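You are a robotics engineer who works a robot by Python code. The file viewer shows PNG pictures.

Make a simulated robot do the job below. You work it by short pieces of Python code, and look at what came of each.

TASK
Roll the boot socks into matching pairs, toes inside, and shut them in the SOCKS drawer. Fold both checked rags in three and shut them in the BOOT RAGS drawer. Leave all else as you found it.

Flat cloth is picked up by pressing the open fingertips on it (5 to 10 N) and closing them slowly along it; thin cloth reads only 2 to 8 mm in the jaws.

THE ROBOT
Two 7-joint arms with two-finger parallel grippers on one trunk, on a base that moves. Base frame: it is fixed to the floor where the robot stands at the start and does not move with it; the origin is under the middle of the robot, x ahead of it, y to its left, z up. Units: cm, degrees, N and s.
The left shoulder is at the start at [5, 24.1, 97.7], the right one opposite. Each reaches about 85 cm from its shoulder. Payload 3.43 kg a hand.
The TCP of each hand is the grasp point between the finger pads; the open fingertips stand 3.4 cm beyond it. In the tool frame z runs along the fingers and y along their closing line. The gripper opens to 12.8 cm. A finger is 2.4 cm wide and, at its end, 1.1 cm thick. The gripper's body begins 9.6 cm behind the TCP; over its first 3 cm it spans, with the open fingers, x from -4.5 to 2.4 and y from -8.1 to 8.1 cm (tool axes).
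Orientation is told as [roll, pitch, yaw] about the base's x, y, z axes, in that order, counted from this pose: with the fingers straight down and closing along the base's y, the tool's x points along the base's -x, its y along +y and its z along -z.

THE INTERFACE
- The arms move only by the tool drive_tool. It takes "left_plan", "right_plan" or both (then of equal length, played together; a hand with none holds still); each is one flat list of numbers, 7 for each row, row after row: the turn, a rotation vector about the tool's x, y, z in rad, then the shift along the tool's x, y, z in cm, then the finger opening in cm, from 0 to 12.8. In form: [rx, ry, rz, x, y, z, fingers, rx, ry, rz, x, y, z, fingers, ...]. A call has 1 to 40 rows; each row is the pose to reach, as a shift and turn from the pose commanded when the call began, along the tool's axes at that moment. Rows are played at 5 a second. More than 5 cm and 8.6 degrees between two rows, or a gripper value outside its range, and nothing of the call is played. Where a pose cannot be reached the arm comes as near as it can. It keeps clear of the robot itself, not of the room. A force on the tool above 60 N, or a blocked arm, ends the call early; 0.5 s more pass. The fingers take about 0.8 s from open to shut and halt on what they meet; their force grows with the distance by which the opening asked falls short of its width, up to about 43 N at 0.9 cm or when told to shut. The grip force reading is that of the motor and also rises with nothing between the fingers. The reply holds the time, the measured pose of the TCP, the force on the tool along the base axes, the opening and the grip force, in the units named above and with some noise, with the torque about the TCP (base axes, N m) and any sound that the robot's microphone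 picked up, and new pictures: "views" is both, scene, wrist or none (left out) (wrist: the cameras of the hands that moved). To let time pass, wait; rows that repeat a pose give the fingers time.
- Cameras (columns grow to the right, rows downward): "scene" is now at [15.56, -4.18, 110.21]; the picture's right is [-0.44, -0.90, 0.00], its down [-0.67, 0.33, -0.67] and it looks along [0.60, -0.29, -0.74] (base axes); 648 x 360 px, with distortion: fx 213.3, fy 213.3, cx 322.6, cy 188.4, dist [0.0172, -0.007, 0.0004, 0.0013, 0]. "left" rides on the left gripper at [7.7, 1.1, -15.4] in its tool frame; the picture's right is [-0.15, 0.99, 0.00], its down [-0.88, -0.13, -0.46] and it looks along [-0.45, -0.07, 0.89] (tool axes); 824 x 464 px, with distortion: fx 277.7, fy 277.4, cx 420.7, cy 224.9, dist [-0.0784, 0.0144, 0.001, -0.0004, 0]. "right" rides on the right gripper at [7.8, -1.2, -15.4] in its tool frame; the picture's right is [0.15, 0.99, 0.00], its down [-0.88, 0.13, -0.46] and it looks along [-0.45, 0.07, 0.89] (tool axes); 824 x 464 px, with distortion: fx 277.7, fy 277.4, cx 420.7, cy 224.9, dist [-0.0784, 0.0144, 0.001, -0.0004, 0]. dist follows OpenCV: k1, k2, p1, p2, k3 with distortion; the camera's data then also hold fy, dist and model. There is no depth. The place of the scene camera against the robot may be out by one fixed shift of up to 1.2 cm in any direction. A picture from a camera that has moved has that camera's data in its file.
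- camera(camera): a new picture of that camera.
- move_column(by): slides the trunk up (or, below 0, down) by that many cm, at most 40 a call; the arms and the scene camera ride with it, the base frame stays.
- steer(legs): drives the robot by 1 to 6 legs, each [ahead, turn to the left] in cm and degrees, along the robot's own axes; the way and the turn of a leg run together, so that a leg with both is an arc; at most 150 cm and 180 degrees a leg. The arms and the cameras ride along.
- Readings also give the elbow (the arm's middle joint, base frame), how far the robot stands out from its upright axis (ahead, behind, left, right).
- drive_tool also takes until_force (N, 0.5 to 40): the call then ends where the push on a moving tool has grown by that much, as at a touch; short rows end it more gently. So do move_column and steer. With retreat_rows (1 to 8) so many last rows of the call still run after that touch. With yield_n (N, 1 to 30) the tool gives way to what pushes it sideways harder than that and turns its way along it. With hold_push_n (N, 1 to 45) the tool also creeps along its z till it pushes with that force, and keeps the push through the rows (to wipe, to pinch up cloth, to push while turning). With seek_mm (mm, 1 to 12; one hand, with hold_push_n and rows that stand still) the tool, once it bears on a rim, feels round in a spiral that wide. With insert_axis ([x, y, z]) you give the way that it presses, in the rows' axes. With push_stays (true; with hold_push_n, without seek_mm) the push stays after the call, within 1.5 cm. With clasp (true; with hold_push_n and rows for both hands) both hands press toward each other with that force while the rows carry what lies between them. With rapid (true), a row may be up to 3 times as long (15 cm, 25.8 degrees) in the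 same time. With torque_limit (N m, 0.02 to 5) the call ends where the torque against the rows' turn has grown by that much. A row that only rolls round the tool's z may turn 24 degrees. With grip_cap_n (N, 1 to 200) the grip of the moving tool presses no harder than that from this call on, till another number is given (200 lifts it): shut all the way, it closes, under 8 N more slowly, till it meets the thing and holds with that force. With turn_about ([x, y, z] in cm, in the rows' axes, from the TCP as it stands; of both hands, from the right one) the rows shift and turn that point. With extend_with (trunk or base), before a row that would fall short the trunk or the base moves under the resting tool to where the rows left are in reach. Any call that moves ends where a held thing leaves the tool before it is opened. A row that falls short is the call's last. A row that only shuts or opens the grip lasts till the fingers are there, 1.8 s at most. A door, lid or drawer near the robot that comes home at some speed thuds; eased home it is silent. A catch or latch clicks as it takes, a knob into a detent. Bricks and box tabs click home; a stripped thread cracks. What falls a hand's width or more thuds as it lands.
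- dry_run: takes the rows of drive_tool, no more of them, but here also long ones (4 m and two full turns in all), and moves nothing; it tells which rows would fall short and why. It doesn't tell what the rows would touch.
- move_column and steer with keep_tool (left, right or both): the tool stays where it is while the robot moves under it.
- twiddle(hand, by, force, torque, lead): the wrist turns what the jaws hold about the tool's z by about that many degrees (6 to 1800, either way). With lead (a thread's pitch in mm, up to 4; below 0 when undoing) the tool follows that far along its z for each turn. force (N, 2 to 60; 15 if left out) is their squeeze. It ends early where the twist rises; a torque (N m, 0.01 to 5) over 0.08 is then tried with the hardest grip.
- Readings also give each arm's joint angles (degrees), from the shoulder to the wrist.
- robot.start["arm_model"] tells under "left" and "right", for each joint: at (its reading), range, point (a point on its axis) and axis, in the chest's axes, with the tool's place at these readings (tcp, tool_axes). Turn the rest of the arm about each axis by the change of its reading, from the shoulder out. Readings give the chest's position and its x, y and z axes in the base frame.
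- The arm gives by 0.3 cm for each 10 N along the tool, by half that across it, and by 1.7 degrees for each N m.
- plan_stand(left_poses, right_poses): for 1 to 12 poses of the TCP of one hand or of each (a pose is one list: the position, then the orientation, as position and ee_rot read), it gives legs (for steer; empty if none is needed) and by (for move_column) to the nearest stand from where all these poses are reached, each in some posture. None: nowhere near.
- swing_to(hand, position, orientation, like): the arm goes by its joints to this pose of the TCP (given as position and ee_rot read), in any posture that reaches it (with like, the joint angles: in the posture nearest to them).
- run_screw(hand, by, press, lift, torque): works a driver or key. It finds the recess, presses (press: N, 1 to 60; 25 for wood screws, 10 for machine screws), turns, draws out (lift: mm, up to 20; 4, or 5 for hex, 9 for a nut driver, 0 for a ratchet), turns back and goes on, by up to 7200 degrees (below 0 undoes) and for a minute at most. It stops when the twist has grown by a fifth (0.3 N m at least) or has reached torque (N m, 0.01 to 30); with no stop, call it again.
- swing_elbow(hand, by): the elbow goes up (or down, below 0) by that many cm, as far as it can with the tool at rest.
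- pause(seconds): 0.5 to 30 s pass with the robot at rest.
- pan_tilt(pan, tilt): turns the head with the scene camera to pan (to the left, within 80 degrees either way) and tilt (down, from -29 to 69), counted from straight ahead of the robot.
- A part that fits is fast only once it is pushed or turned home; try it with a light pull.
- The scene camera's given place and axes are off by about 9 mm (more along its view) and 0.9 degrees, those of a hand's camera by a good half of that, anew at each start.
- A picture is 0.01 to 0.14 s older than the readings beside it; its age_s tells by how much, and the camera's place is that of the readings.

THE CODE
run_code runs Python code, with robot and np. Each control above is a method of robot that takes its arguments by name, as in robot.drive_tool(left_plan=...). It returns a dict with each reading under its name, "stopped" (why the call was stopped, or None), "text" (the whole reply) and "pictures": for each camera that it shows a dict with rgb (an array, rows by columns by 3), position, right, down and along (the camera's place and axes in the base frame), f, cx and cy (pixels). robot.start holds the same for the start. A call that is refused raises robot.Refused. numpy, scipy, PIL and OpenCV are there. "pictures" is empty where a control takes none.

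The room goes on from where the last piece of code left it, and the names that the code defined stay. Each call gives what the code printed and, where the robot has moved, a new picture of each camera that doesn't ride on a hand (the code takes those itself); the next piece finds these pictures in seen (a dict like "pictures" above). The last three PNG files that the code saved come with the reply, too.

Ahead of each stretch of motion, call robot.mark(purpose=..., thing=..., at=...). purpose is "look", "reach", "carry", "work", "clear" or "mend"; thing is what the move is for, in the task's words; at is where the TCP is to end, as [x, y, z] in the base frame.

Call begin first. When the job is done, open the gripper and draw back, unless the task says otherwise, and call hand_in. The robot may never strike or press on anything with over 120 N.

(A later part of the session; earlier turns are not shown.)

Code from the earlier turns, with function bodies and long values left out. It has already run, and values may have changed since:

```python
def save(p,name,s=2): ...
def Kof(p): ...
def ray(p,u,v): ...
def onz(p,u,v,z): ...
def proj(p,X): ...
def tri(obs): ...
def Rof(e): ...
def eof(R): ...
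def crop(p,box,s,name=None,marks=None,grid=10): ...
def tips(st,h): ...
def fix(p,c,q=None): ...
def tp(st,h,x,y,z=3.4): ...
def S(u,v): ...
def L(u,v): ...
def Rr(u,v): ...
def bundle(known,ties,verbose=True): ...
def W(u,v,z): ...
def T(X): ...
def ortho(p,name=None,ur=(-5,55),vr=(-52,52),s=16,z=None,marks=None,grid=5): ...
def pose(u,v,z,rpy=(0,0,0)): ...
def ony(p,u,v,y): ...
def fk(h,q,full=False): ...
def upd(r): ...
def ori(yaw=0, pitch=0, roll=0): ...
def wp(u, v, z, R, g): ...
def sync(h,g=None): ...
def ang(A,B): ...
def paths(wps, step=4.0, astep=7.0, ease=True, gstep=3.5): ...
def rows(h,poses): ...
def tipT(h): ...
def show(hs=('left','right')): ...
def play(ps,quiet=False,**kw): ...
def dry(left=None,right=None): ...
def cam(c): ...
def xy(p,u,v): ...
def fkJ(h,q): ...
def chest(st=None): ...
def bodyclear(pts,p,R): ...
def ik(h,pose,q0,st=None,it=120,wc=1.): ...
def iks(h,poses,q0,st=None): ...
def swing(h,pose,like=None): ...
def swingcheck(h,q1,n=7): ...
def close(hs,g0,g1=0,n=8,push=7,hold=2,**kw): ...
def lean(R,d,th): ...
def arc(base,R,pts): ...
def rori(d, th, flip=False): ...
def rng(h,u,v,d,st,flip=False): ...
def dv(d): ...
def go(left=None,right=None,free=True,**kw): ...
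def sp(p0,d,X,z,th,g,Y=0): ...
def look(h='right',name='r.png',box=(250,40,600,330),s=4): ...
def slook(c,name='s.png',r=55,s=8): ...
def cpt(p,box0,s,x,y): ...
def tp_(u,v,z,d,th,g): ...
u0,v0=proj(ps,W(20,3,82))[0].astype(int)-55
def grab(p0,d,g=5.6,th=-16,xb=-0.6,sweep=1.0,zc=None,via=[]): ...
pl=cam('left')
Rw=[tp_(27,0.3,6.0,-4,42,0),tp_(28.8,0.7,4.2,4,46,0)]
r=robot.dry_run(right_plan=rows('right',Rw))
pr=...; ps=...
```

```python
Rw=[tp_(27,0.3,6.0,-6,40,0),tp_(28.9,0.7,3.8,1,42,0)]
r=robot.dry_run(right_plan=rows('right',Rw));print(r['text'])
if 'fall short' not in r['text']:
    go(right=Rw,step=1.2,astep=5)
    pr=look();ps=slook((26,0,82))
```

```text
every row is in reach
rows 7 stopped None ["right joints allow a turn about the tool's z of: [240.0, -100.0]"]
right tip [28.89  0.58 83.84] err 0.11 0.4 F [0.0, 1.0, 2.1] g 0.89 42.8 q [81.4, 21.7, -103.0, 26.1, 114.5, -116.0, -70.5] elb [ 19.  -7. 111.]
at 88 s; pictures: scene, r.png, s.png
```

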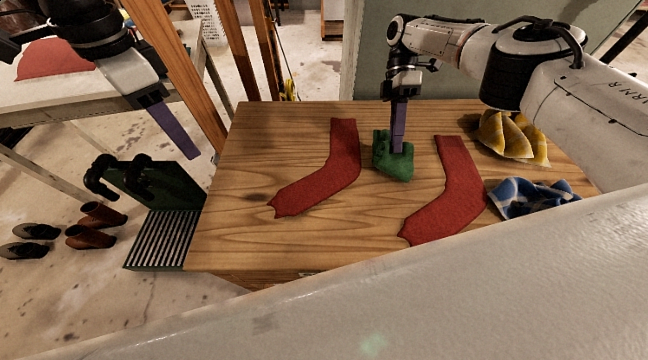

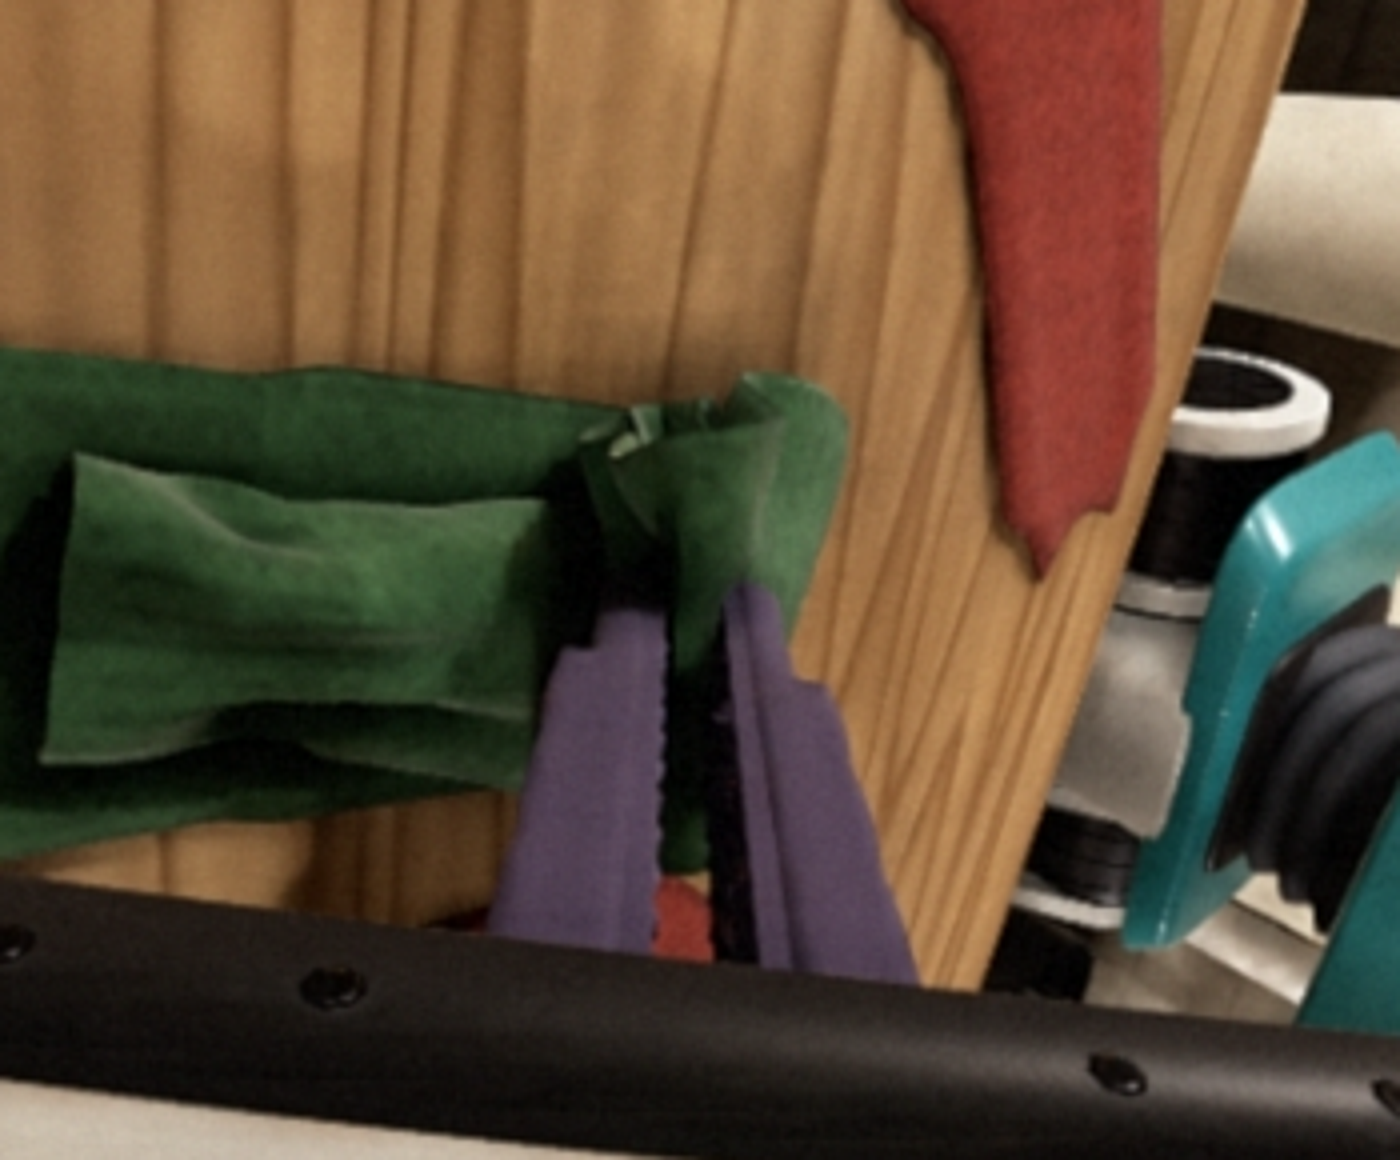

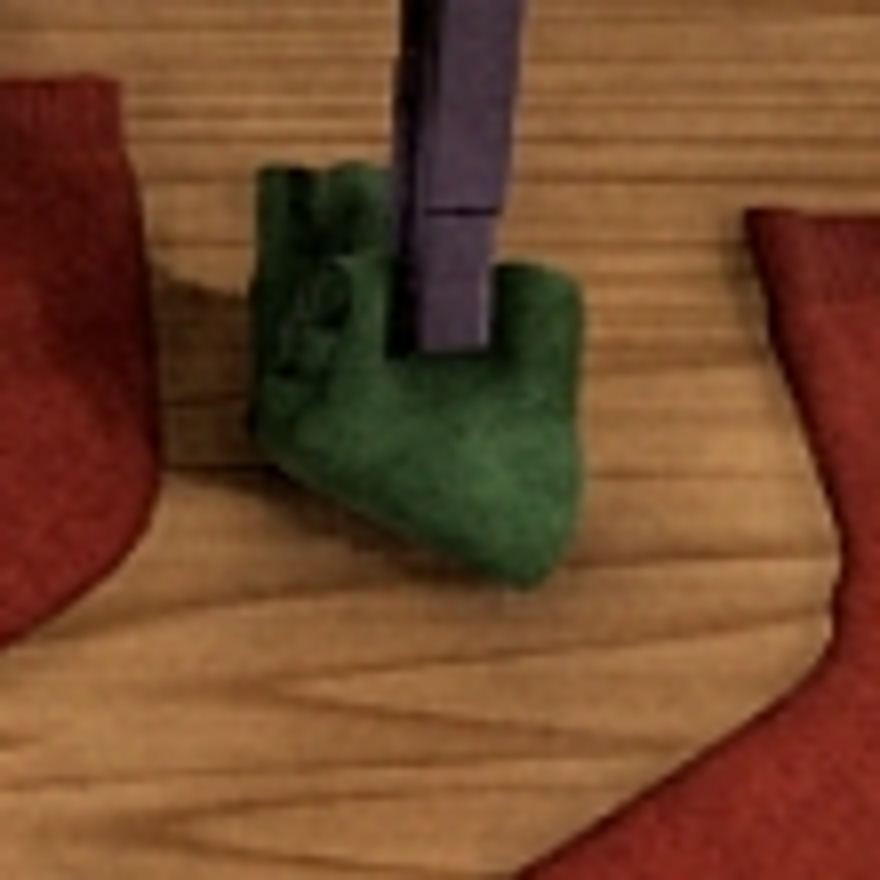

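```python
robot.mark(purpose='clear',thing='green socks',at=list(tp_(26,1,11,-18,0,6)[0]))
Rw=[tp_(31.3,0.7,5.6,1,34,2.6),tp_(31,0.7,9.5,-3,22,4),tp_(26,1,11,-18,0,6)]
dry(right=Rw)
go(right=[tp_(29.2,0.7,3.5,1,40,2.4)],hold=2,quiet=True)
go(right=Rw,step=2.5)
pr=look();ps=slook((26,0,82))
ortho(pr,'o.png',ur=(14,46),vr=(-12,16),s=30,z=82)
```

```text
every row is in reach
rows 9 stopped None ["right joints allow a turn about the tool's z of: [180.0, -160.0]"]
right tip [26.05  1.03 90.92] err 0.09 0.4 F [0.2, 0.3, 0.0] g 6.1 0.1 q [105.9, 58.7, -105.7, 110.1, 96.6, -85.4, -6.7] elb [ 12. -25. 120.]
at 92 s; pictures: scene, r.png, s.png, o.png
```

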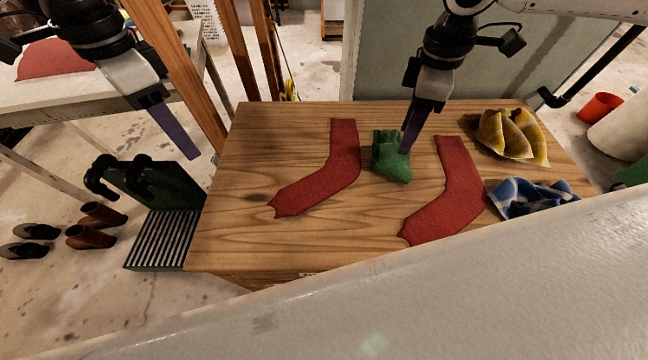

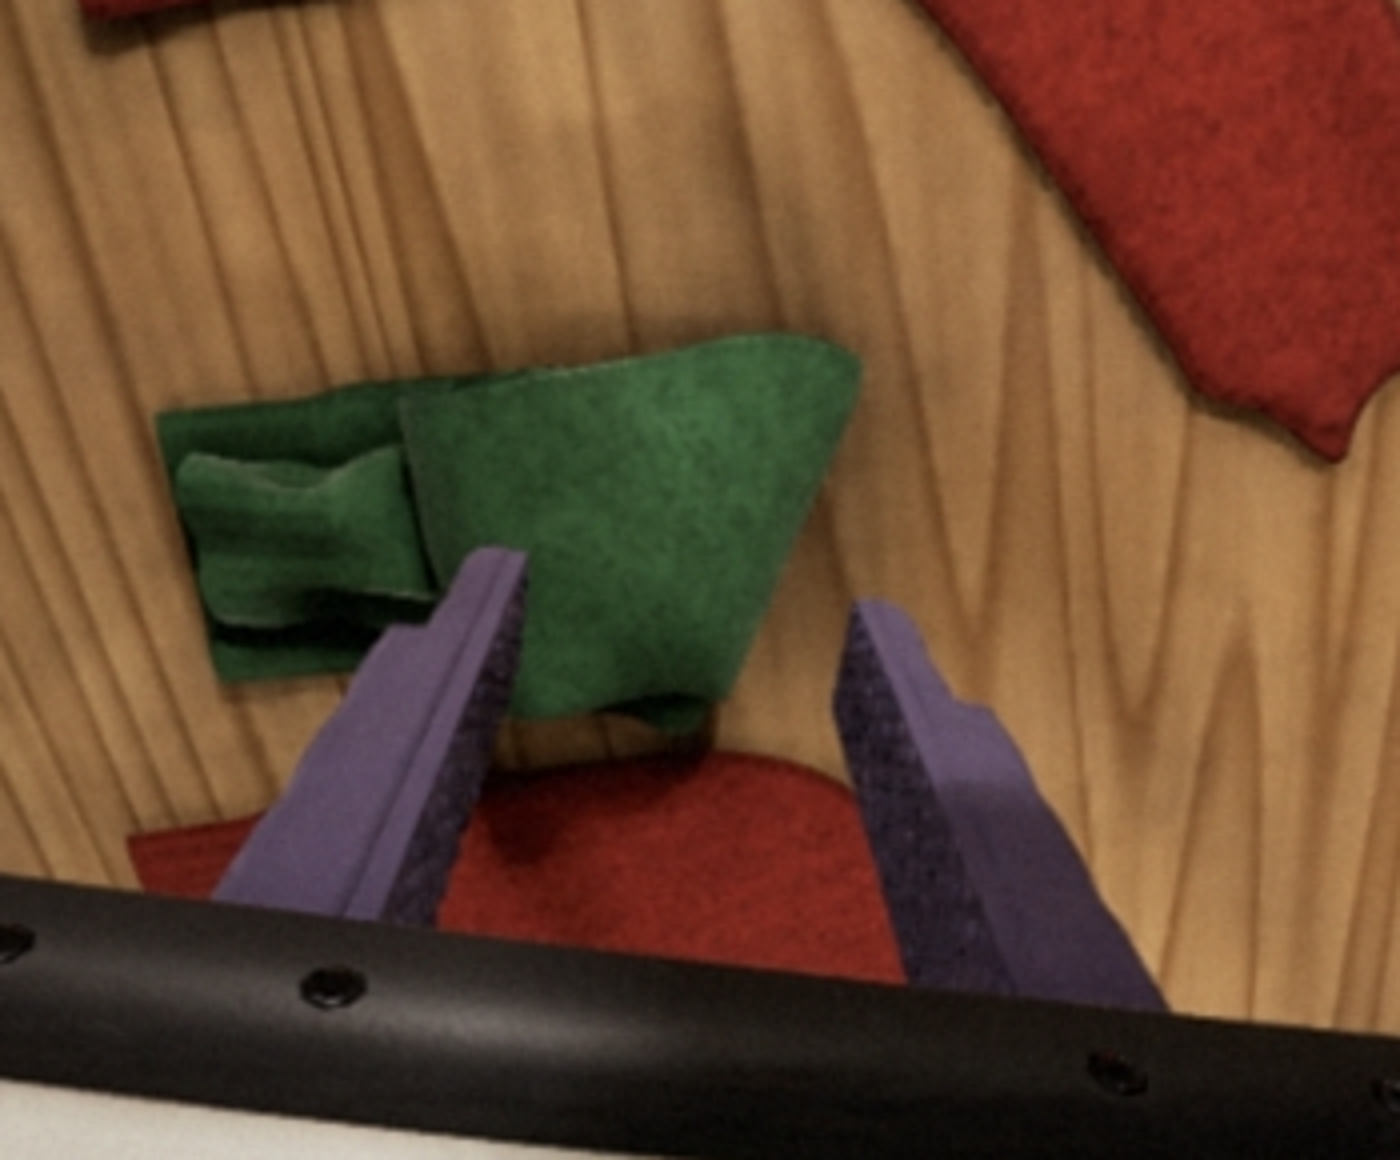

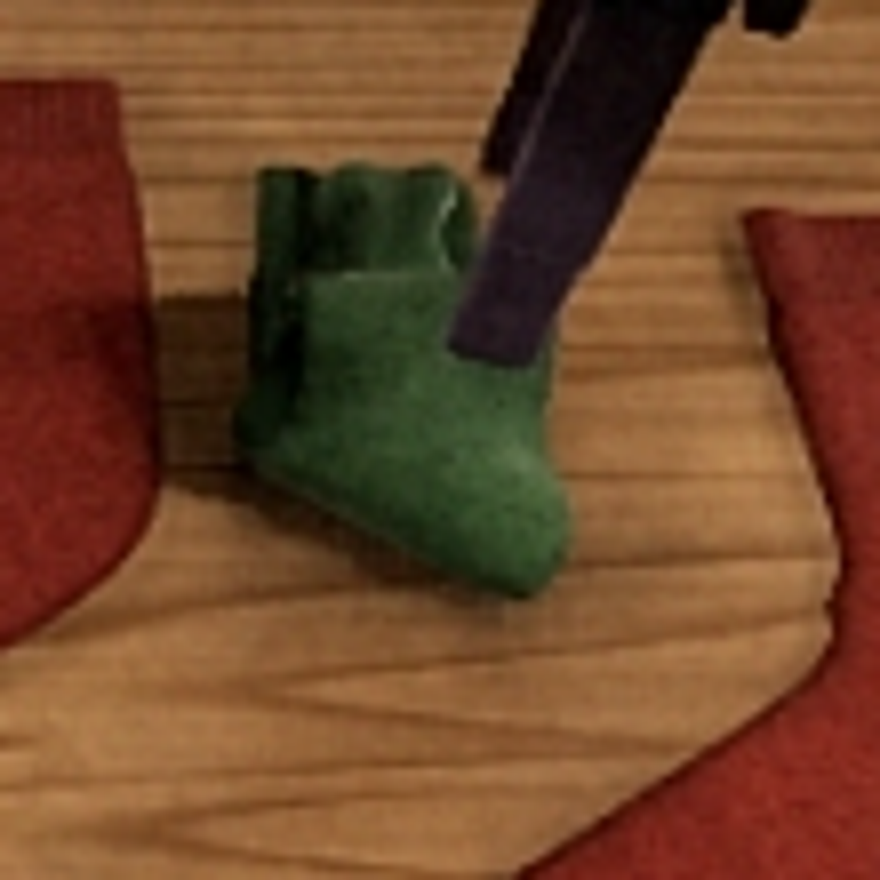

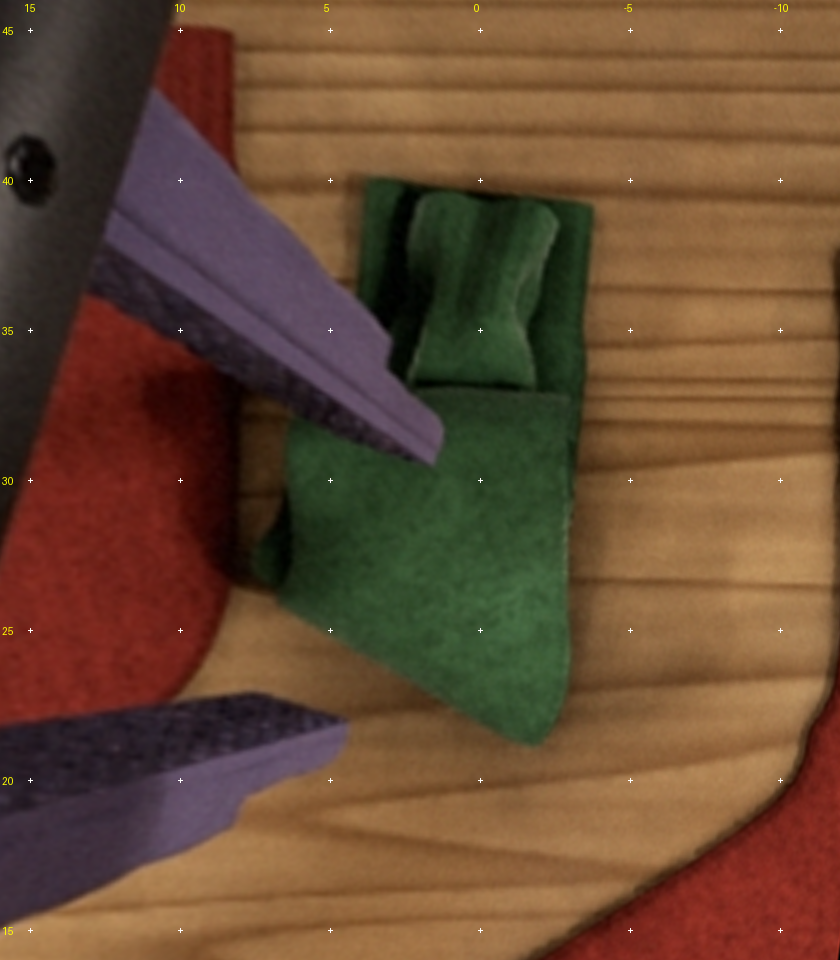

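```python
pr=grab((23.4,1.6),-22,g=6.0,th=-20,zc=1.1,xb=-1.0,sweep=1.4)
```

```text
rows 11 stopped None ["right joints allow a turn about the tool's z of: [160.0, -200.0]"]
right tip [26.44  0.35 81.22] err 0.13 0.3 F [0.2, -2.1, 3.6] g 0.76 38.1 q [96.5, 55.8, -116.9, 123.9, 60.8, -76.9, 22.0] elb [ 13. -24. 117.]
at 97 s; pictures: scene, a.png, r.png
```

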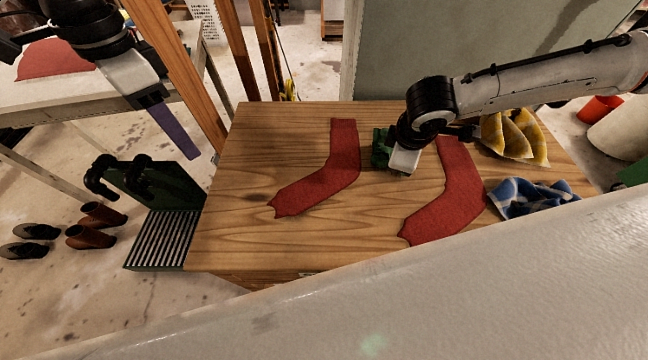

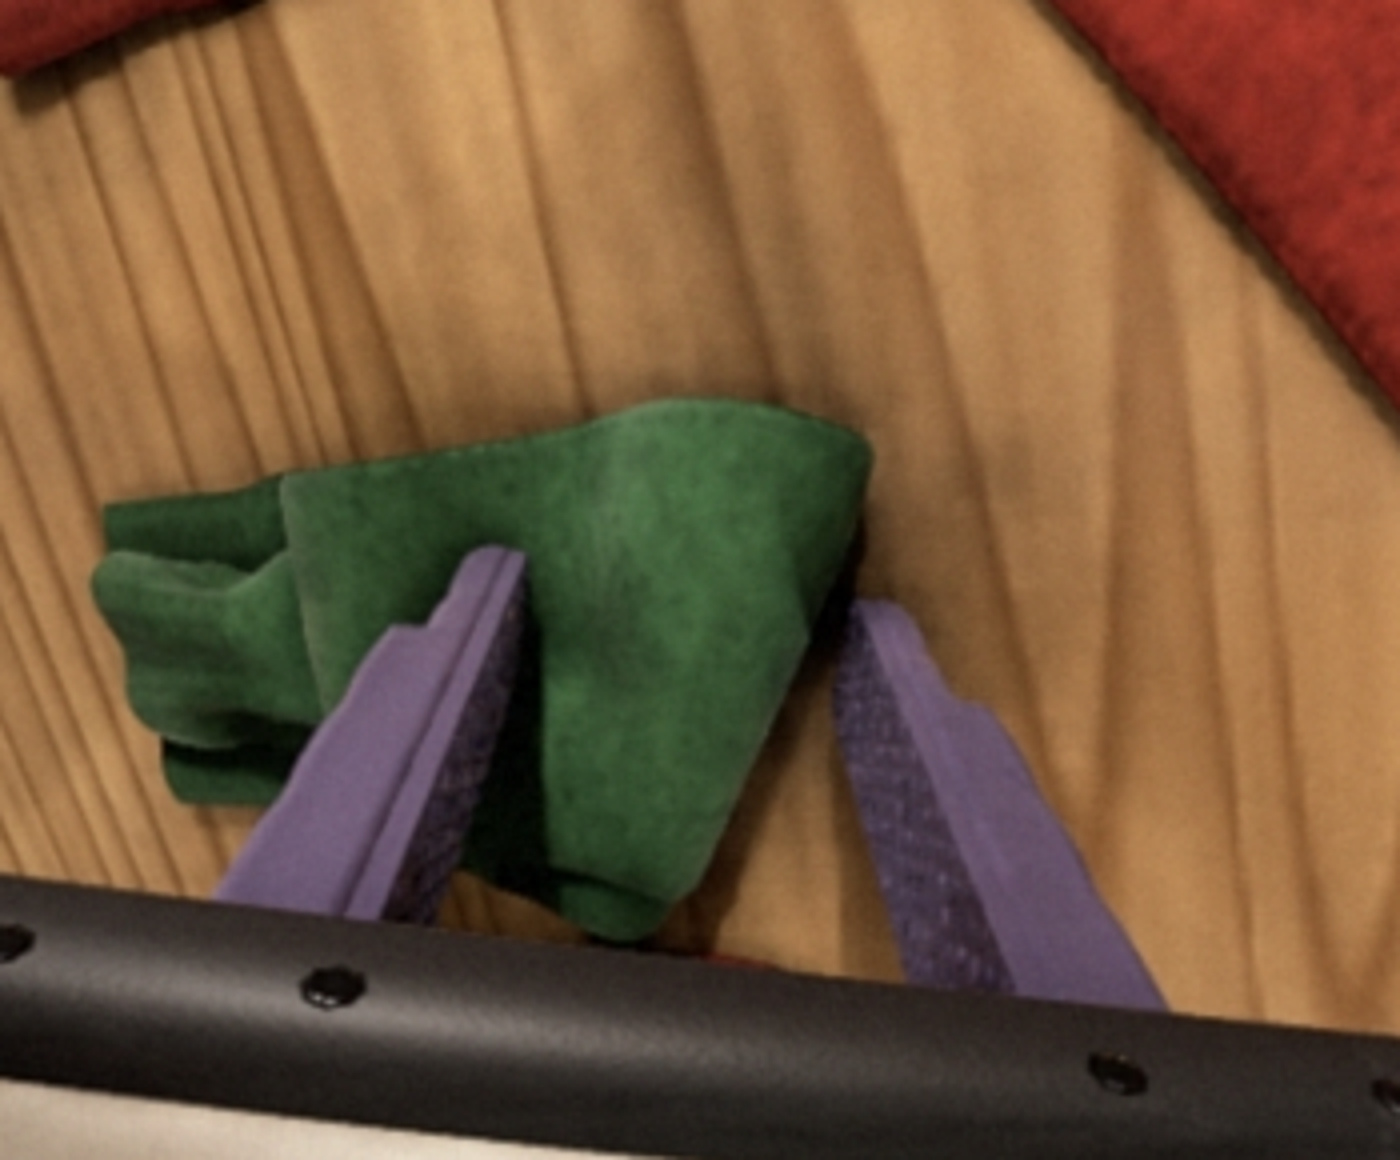

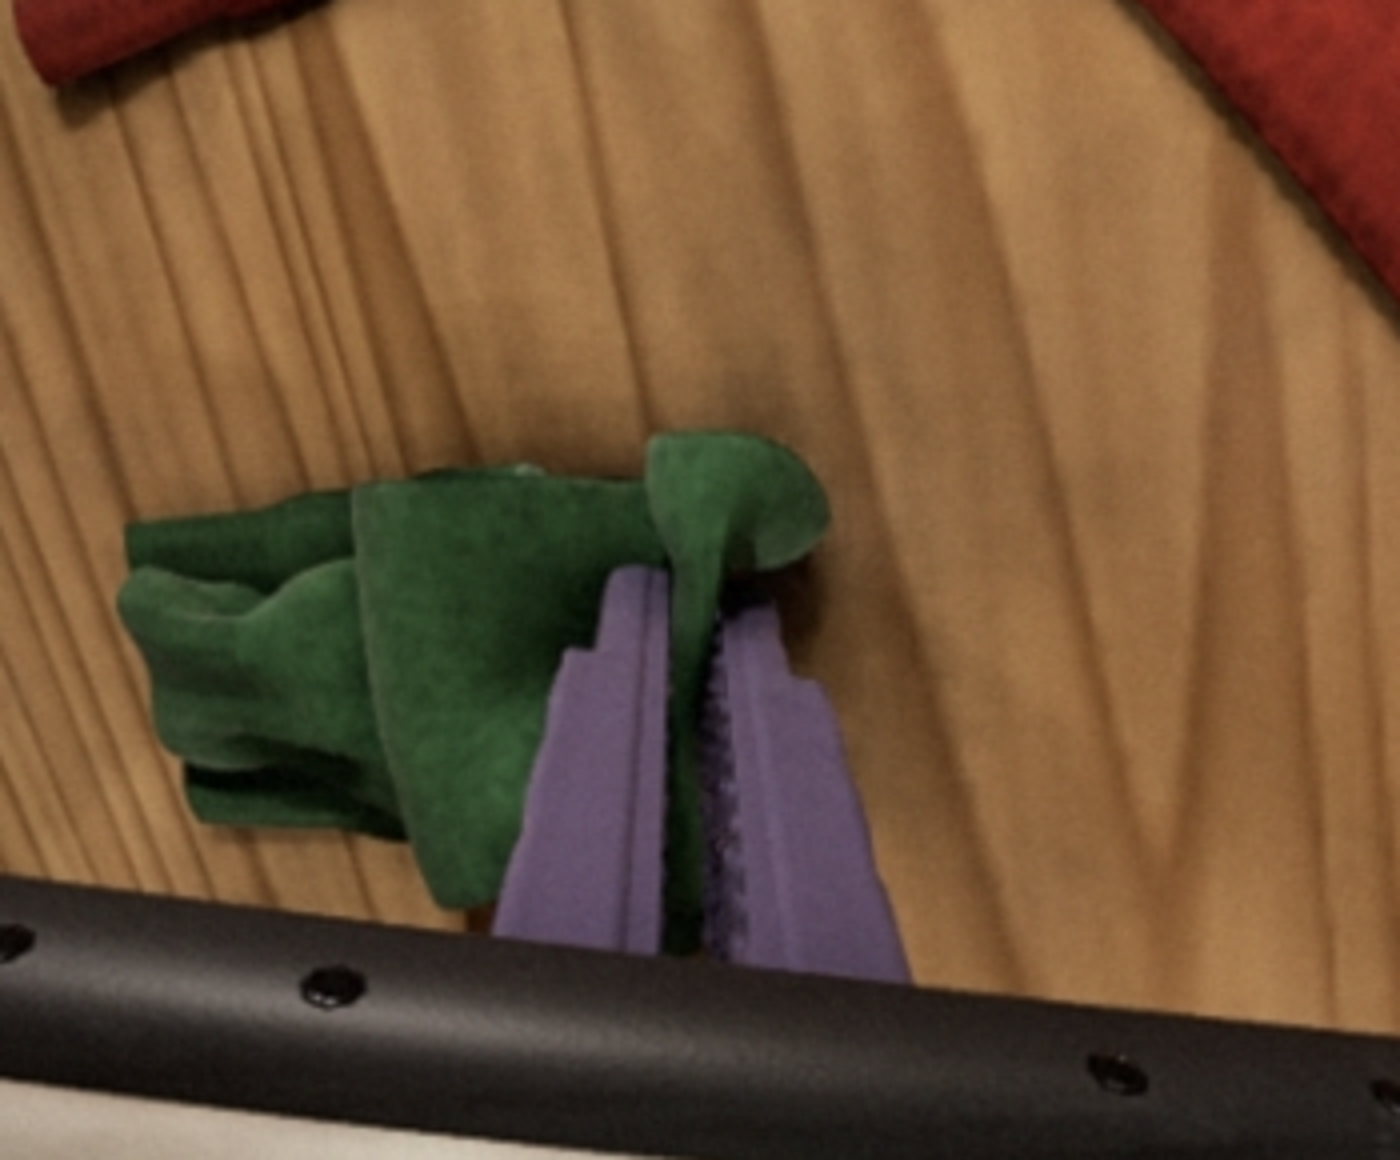

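```python
Rw=[tp_(25.5,0.6,2.2,-22,-15,0),tp_(20,3.2,2.6,-28,-8,0),tp_(15,6.5,3.4,-32,2,0),tp_(15.5,6.4,5.8,-30,18,0)]
dry(right=Rw)
robot.mark(purpose='work',thing='roll the green socks over the cuffs',at=list(tp_(24.5,3.3,4.3,-18,52,0)[0]))
go(right=Rw,step=1.8,astep=6.5)
pr=look();ps=slook((20,4,82))
ortho(pr,'o.png',ur=(8,38),vr=(-10,18),s=30,z=81)
```

```text
every row is in reach
rows 11 stopped None ["right joints allow a turn about the tool's z of: [170.0, -180.0]"]
right tip [15.49  6.43 85.73] err 0.08 0.6 F [0.0, 1.2, -1.1] g 0.73 37.3 q [97.2, 59.2, -106.9, 116.3, 107.2, -75.3, 7.6] elb [ 12. -25. 117.]
at 100 s; pictures: scene, r.png, s.png, o.png
```

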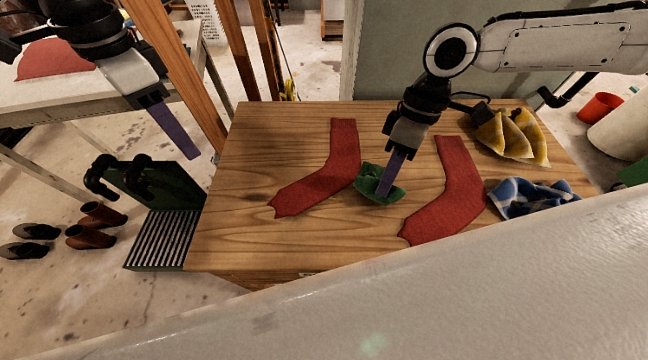

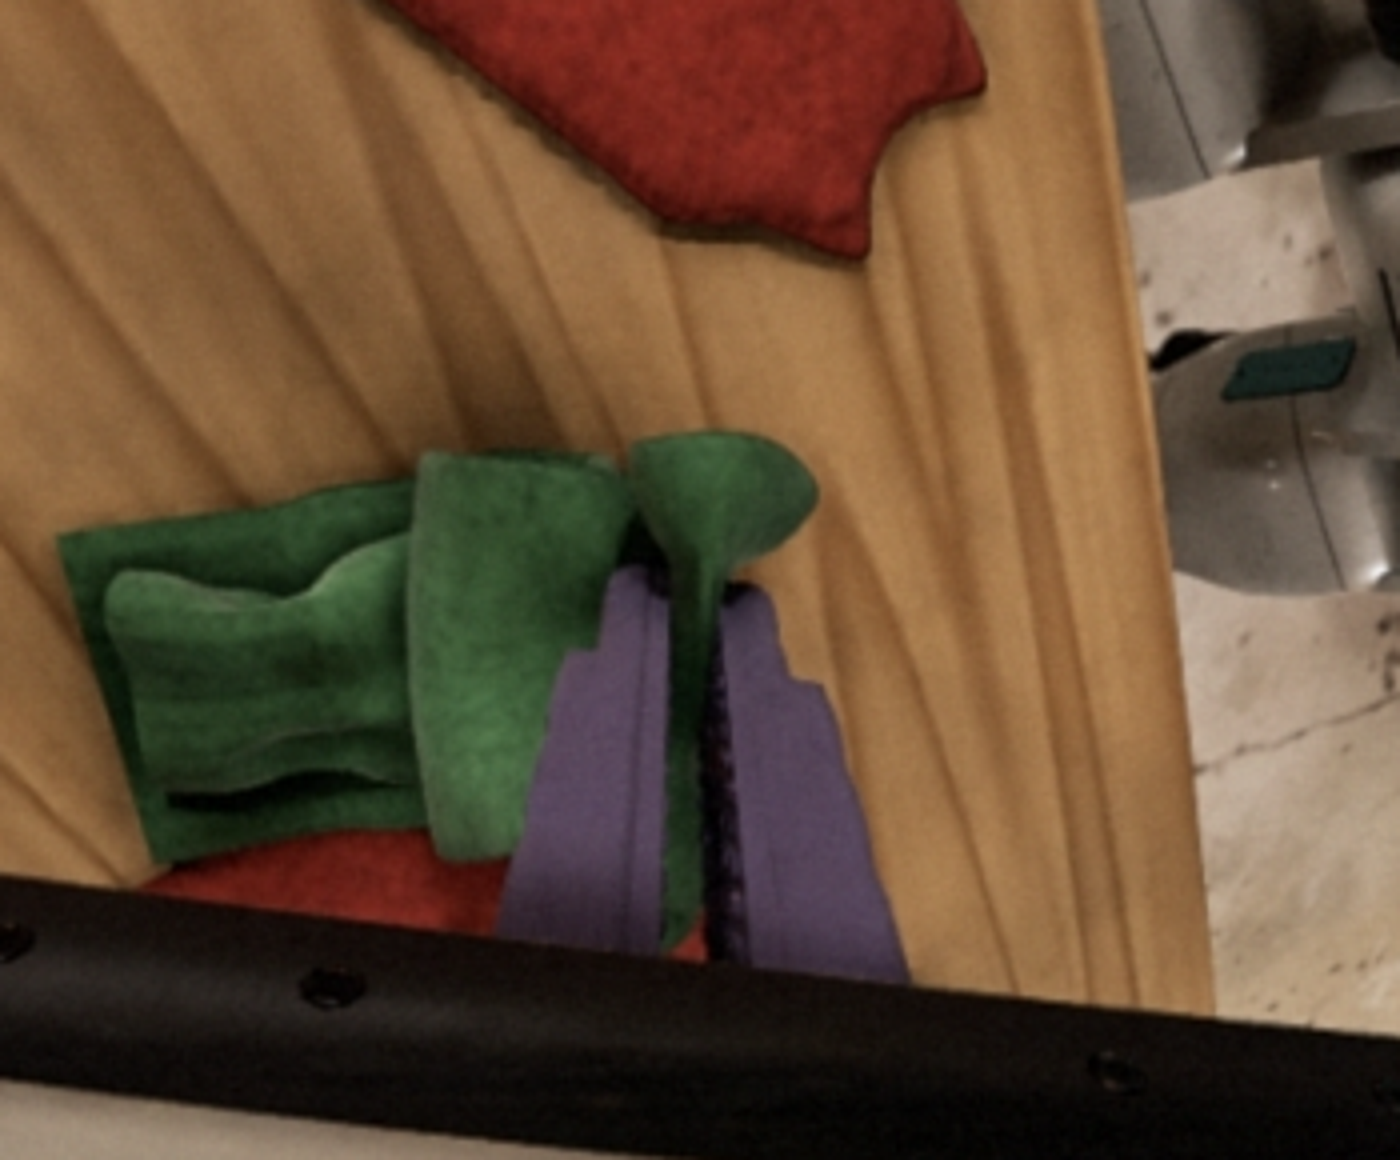

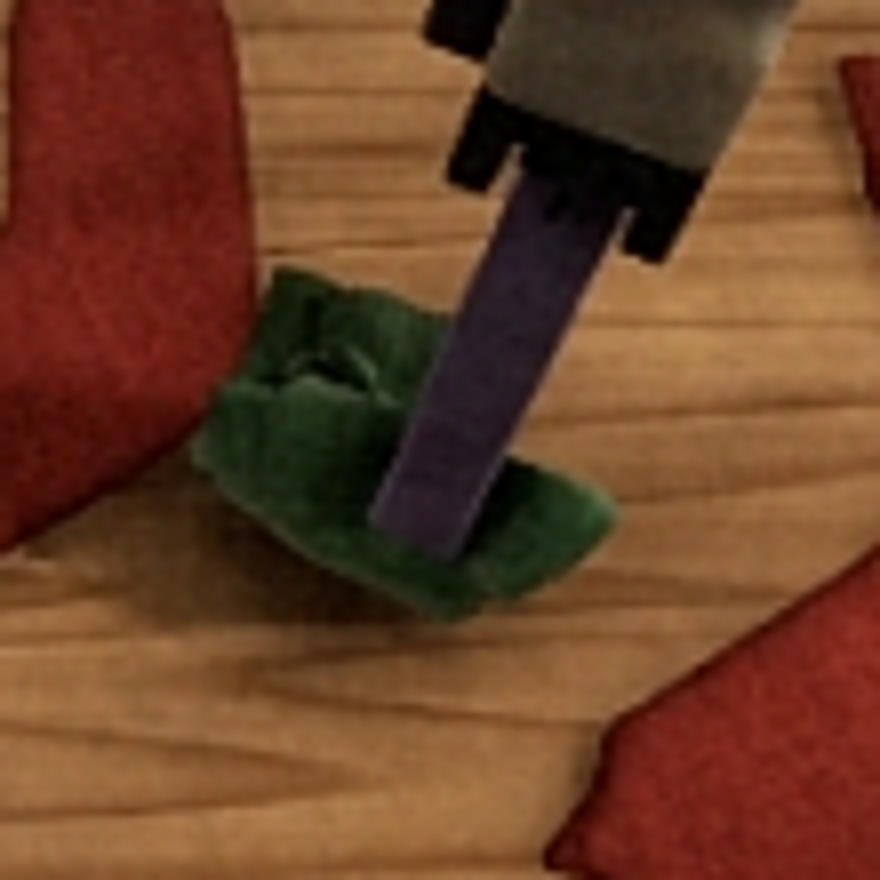

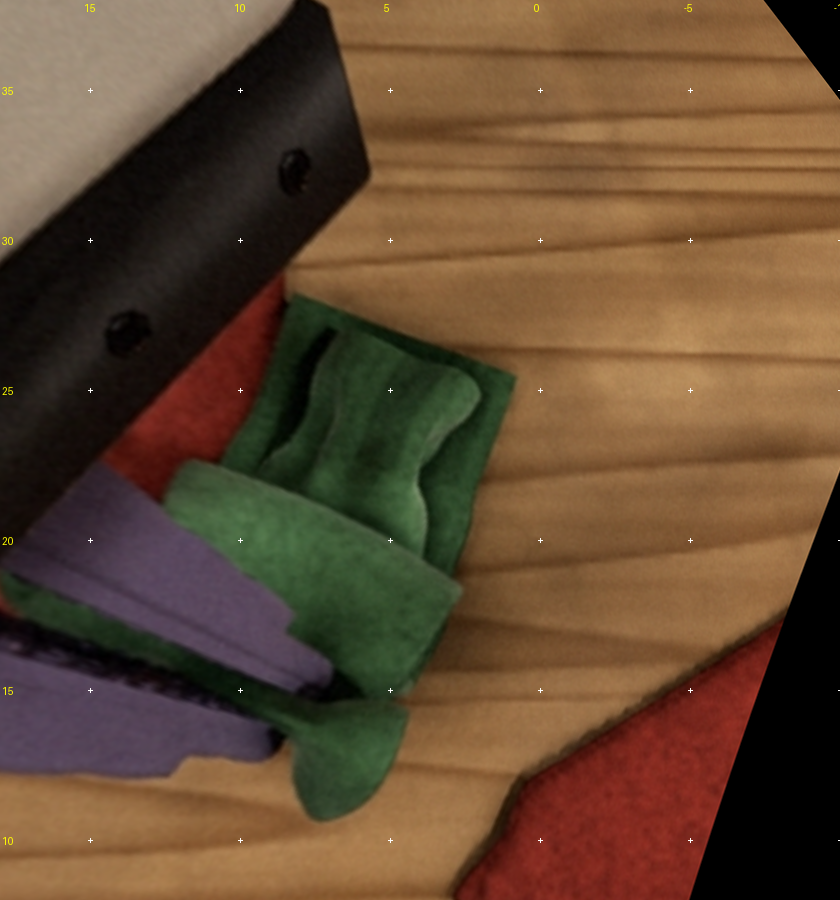

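```python
Rw=[tp_(17.8,6.7,7.4,-27,32,0),tp_(21,6.0,7.2,-25,46,0),tp_(23.6,5.2,5.6,-24,53,0),tp_(24.6,4.8,4.2,-24,54,0)]
r=robot.dry_run(right_plan=rows('right',Rw));print(r['text'])
if 'fall short' not in r['text']:
    go(right=Rw,step=1.4,astep=5)
    pr=look();ps=slook((24,4,82))
```

```text
every row is in reach
rows 11 stopped None ["right joints allow a turn about the tool's z of: [220.0, -130.0]"]
right tip [24.61  4.74 84.19] err 0.05 0.3 F [0.8, 1.7, 1.7] g 0.73 37.5 q [77.9, 34.0, -100.4, 42.0, 134.7, -109.1, -42.9] elb [ 18. -13. 110.]
at 103 s; pictures: scene, r.png, s.png
```

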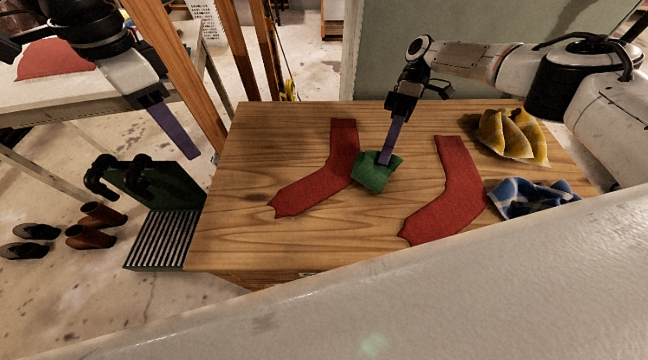

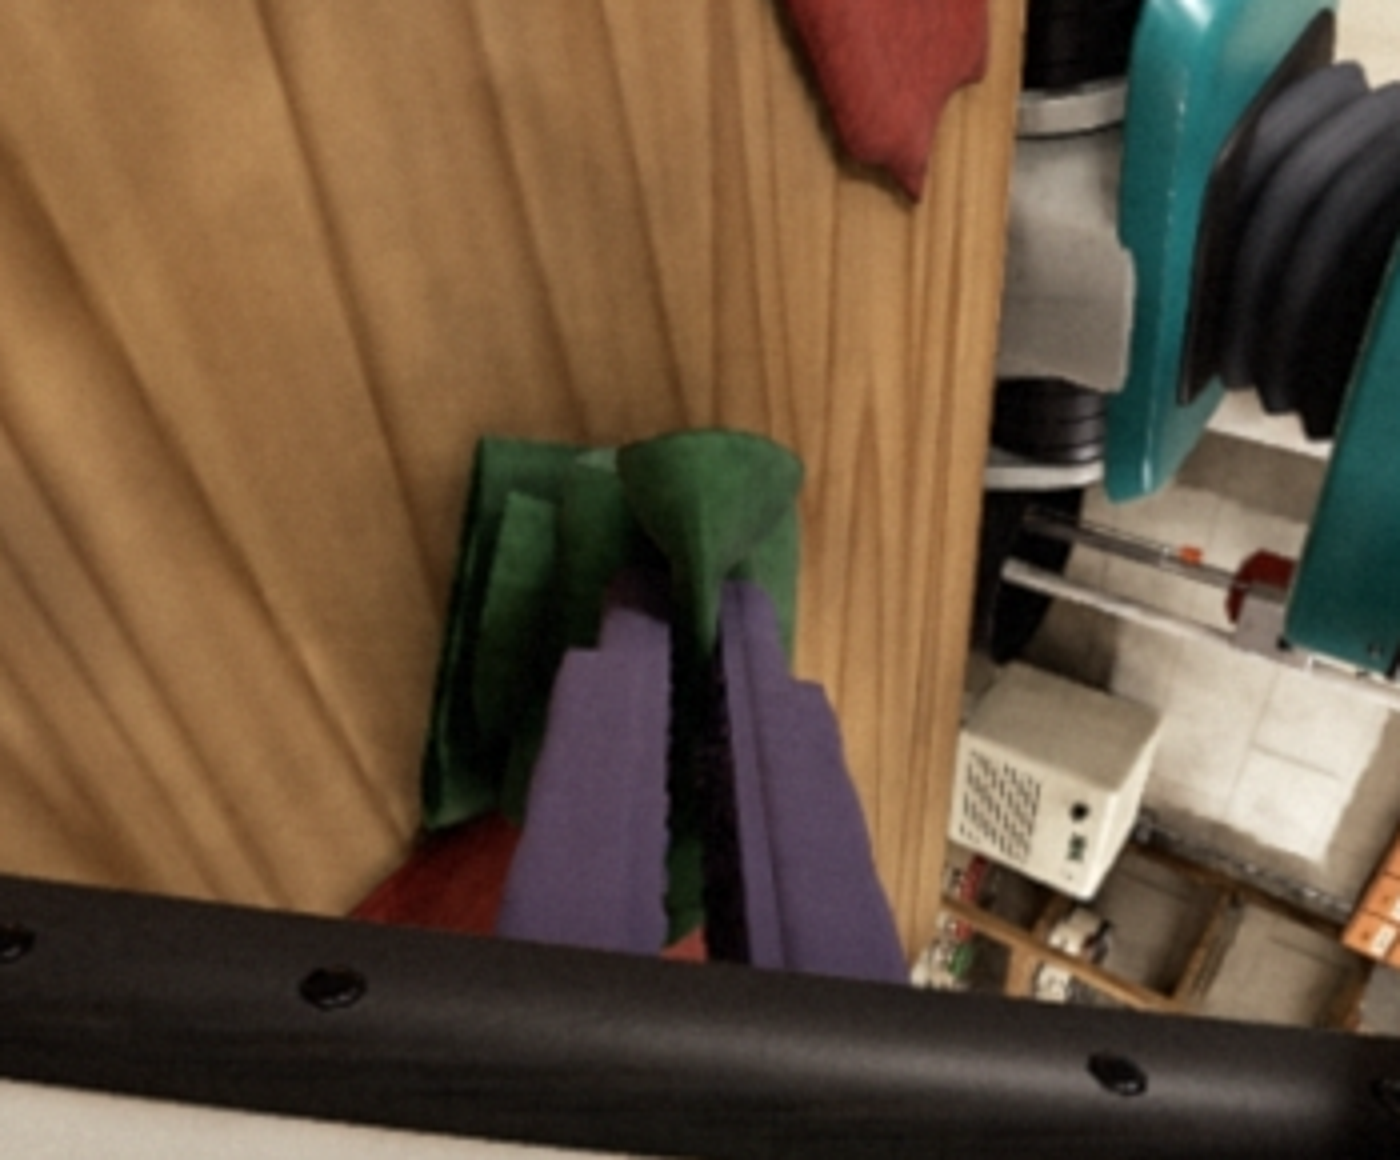

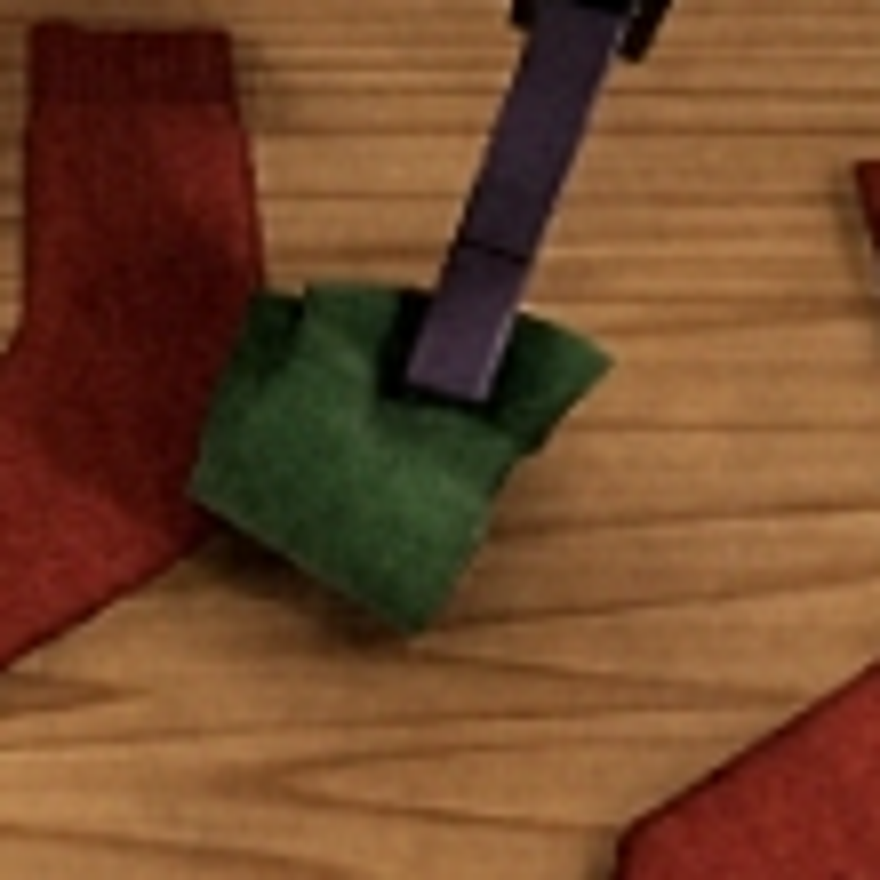

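```python
robot.mark(purpose='clear',thing='green roll',at=list(tp_(28,4,12,-24,10,5)[0]))
Rw=[tp_(27.5,3.5,6.2,-24,46,2.6),tp_(28.5,3.3,9.5,-24,32,4),tp_(29,4,12,-30,8,4.5)]
dry(right=Rw)
go(right=[tp_(24.9,4.6,4.0,-24,53,2.4)],hold=2,quiet=True)
go(right=Rw,step=2.5)
pr=look(box=(330,60,680,350));ps=slook((24,4,82))
ortho(pr,'o.png',ur=(10,40),vr=(-10,18),s=30,z=82)
```

```text
every row is in reach
rows 9 stopped None ["right joints allow a turn about the tool's z of: [180.0, -170.0]"]
right tip [29.04  3.9  91.98] err 0.14 0.5 F [1.2, 0.4, 1.3] g 4.35 0.1 q [105.8, 51.1, -106.8, 93.6, 107.8, -85.3, -4.6] elb [ 14. -22. 121.]
at 107 s; pictures: scene, r.png, s.png, o.png
```

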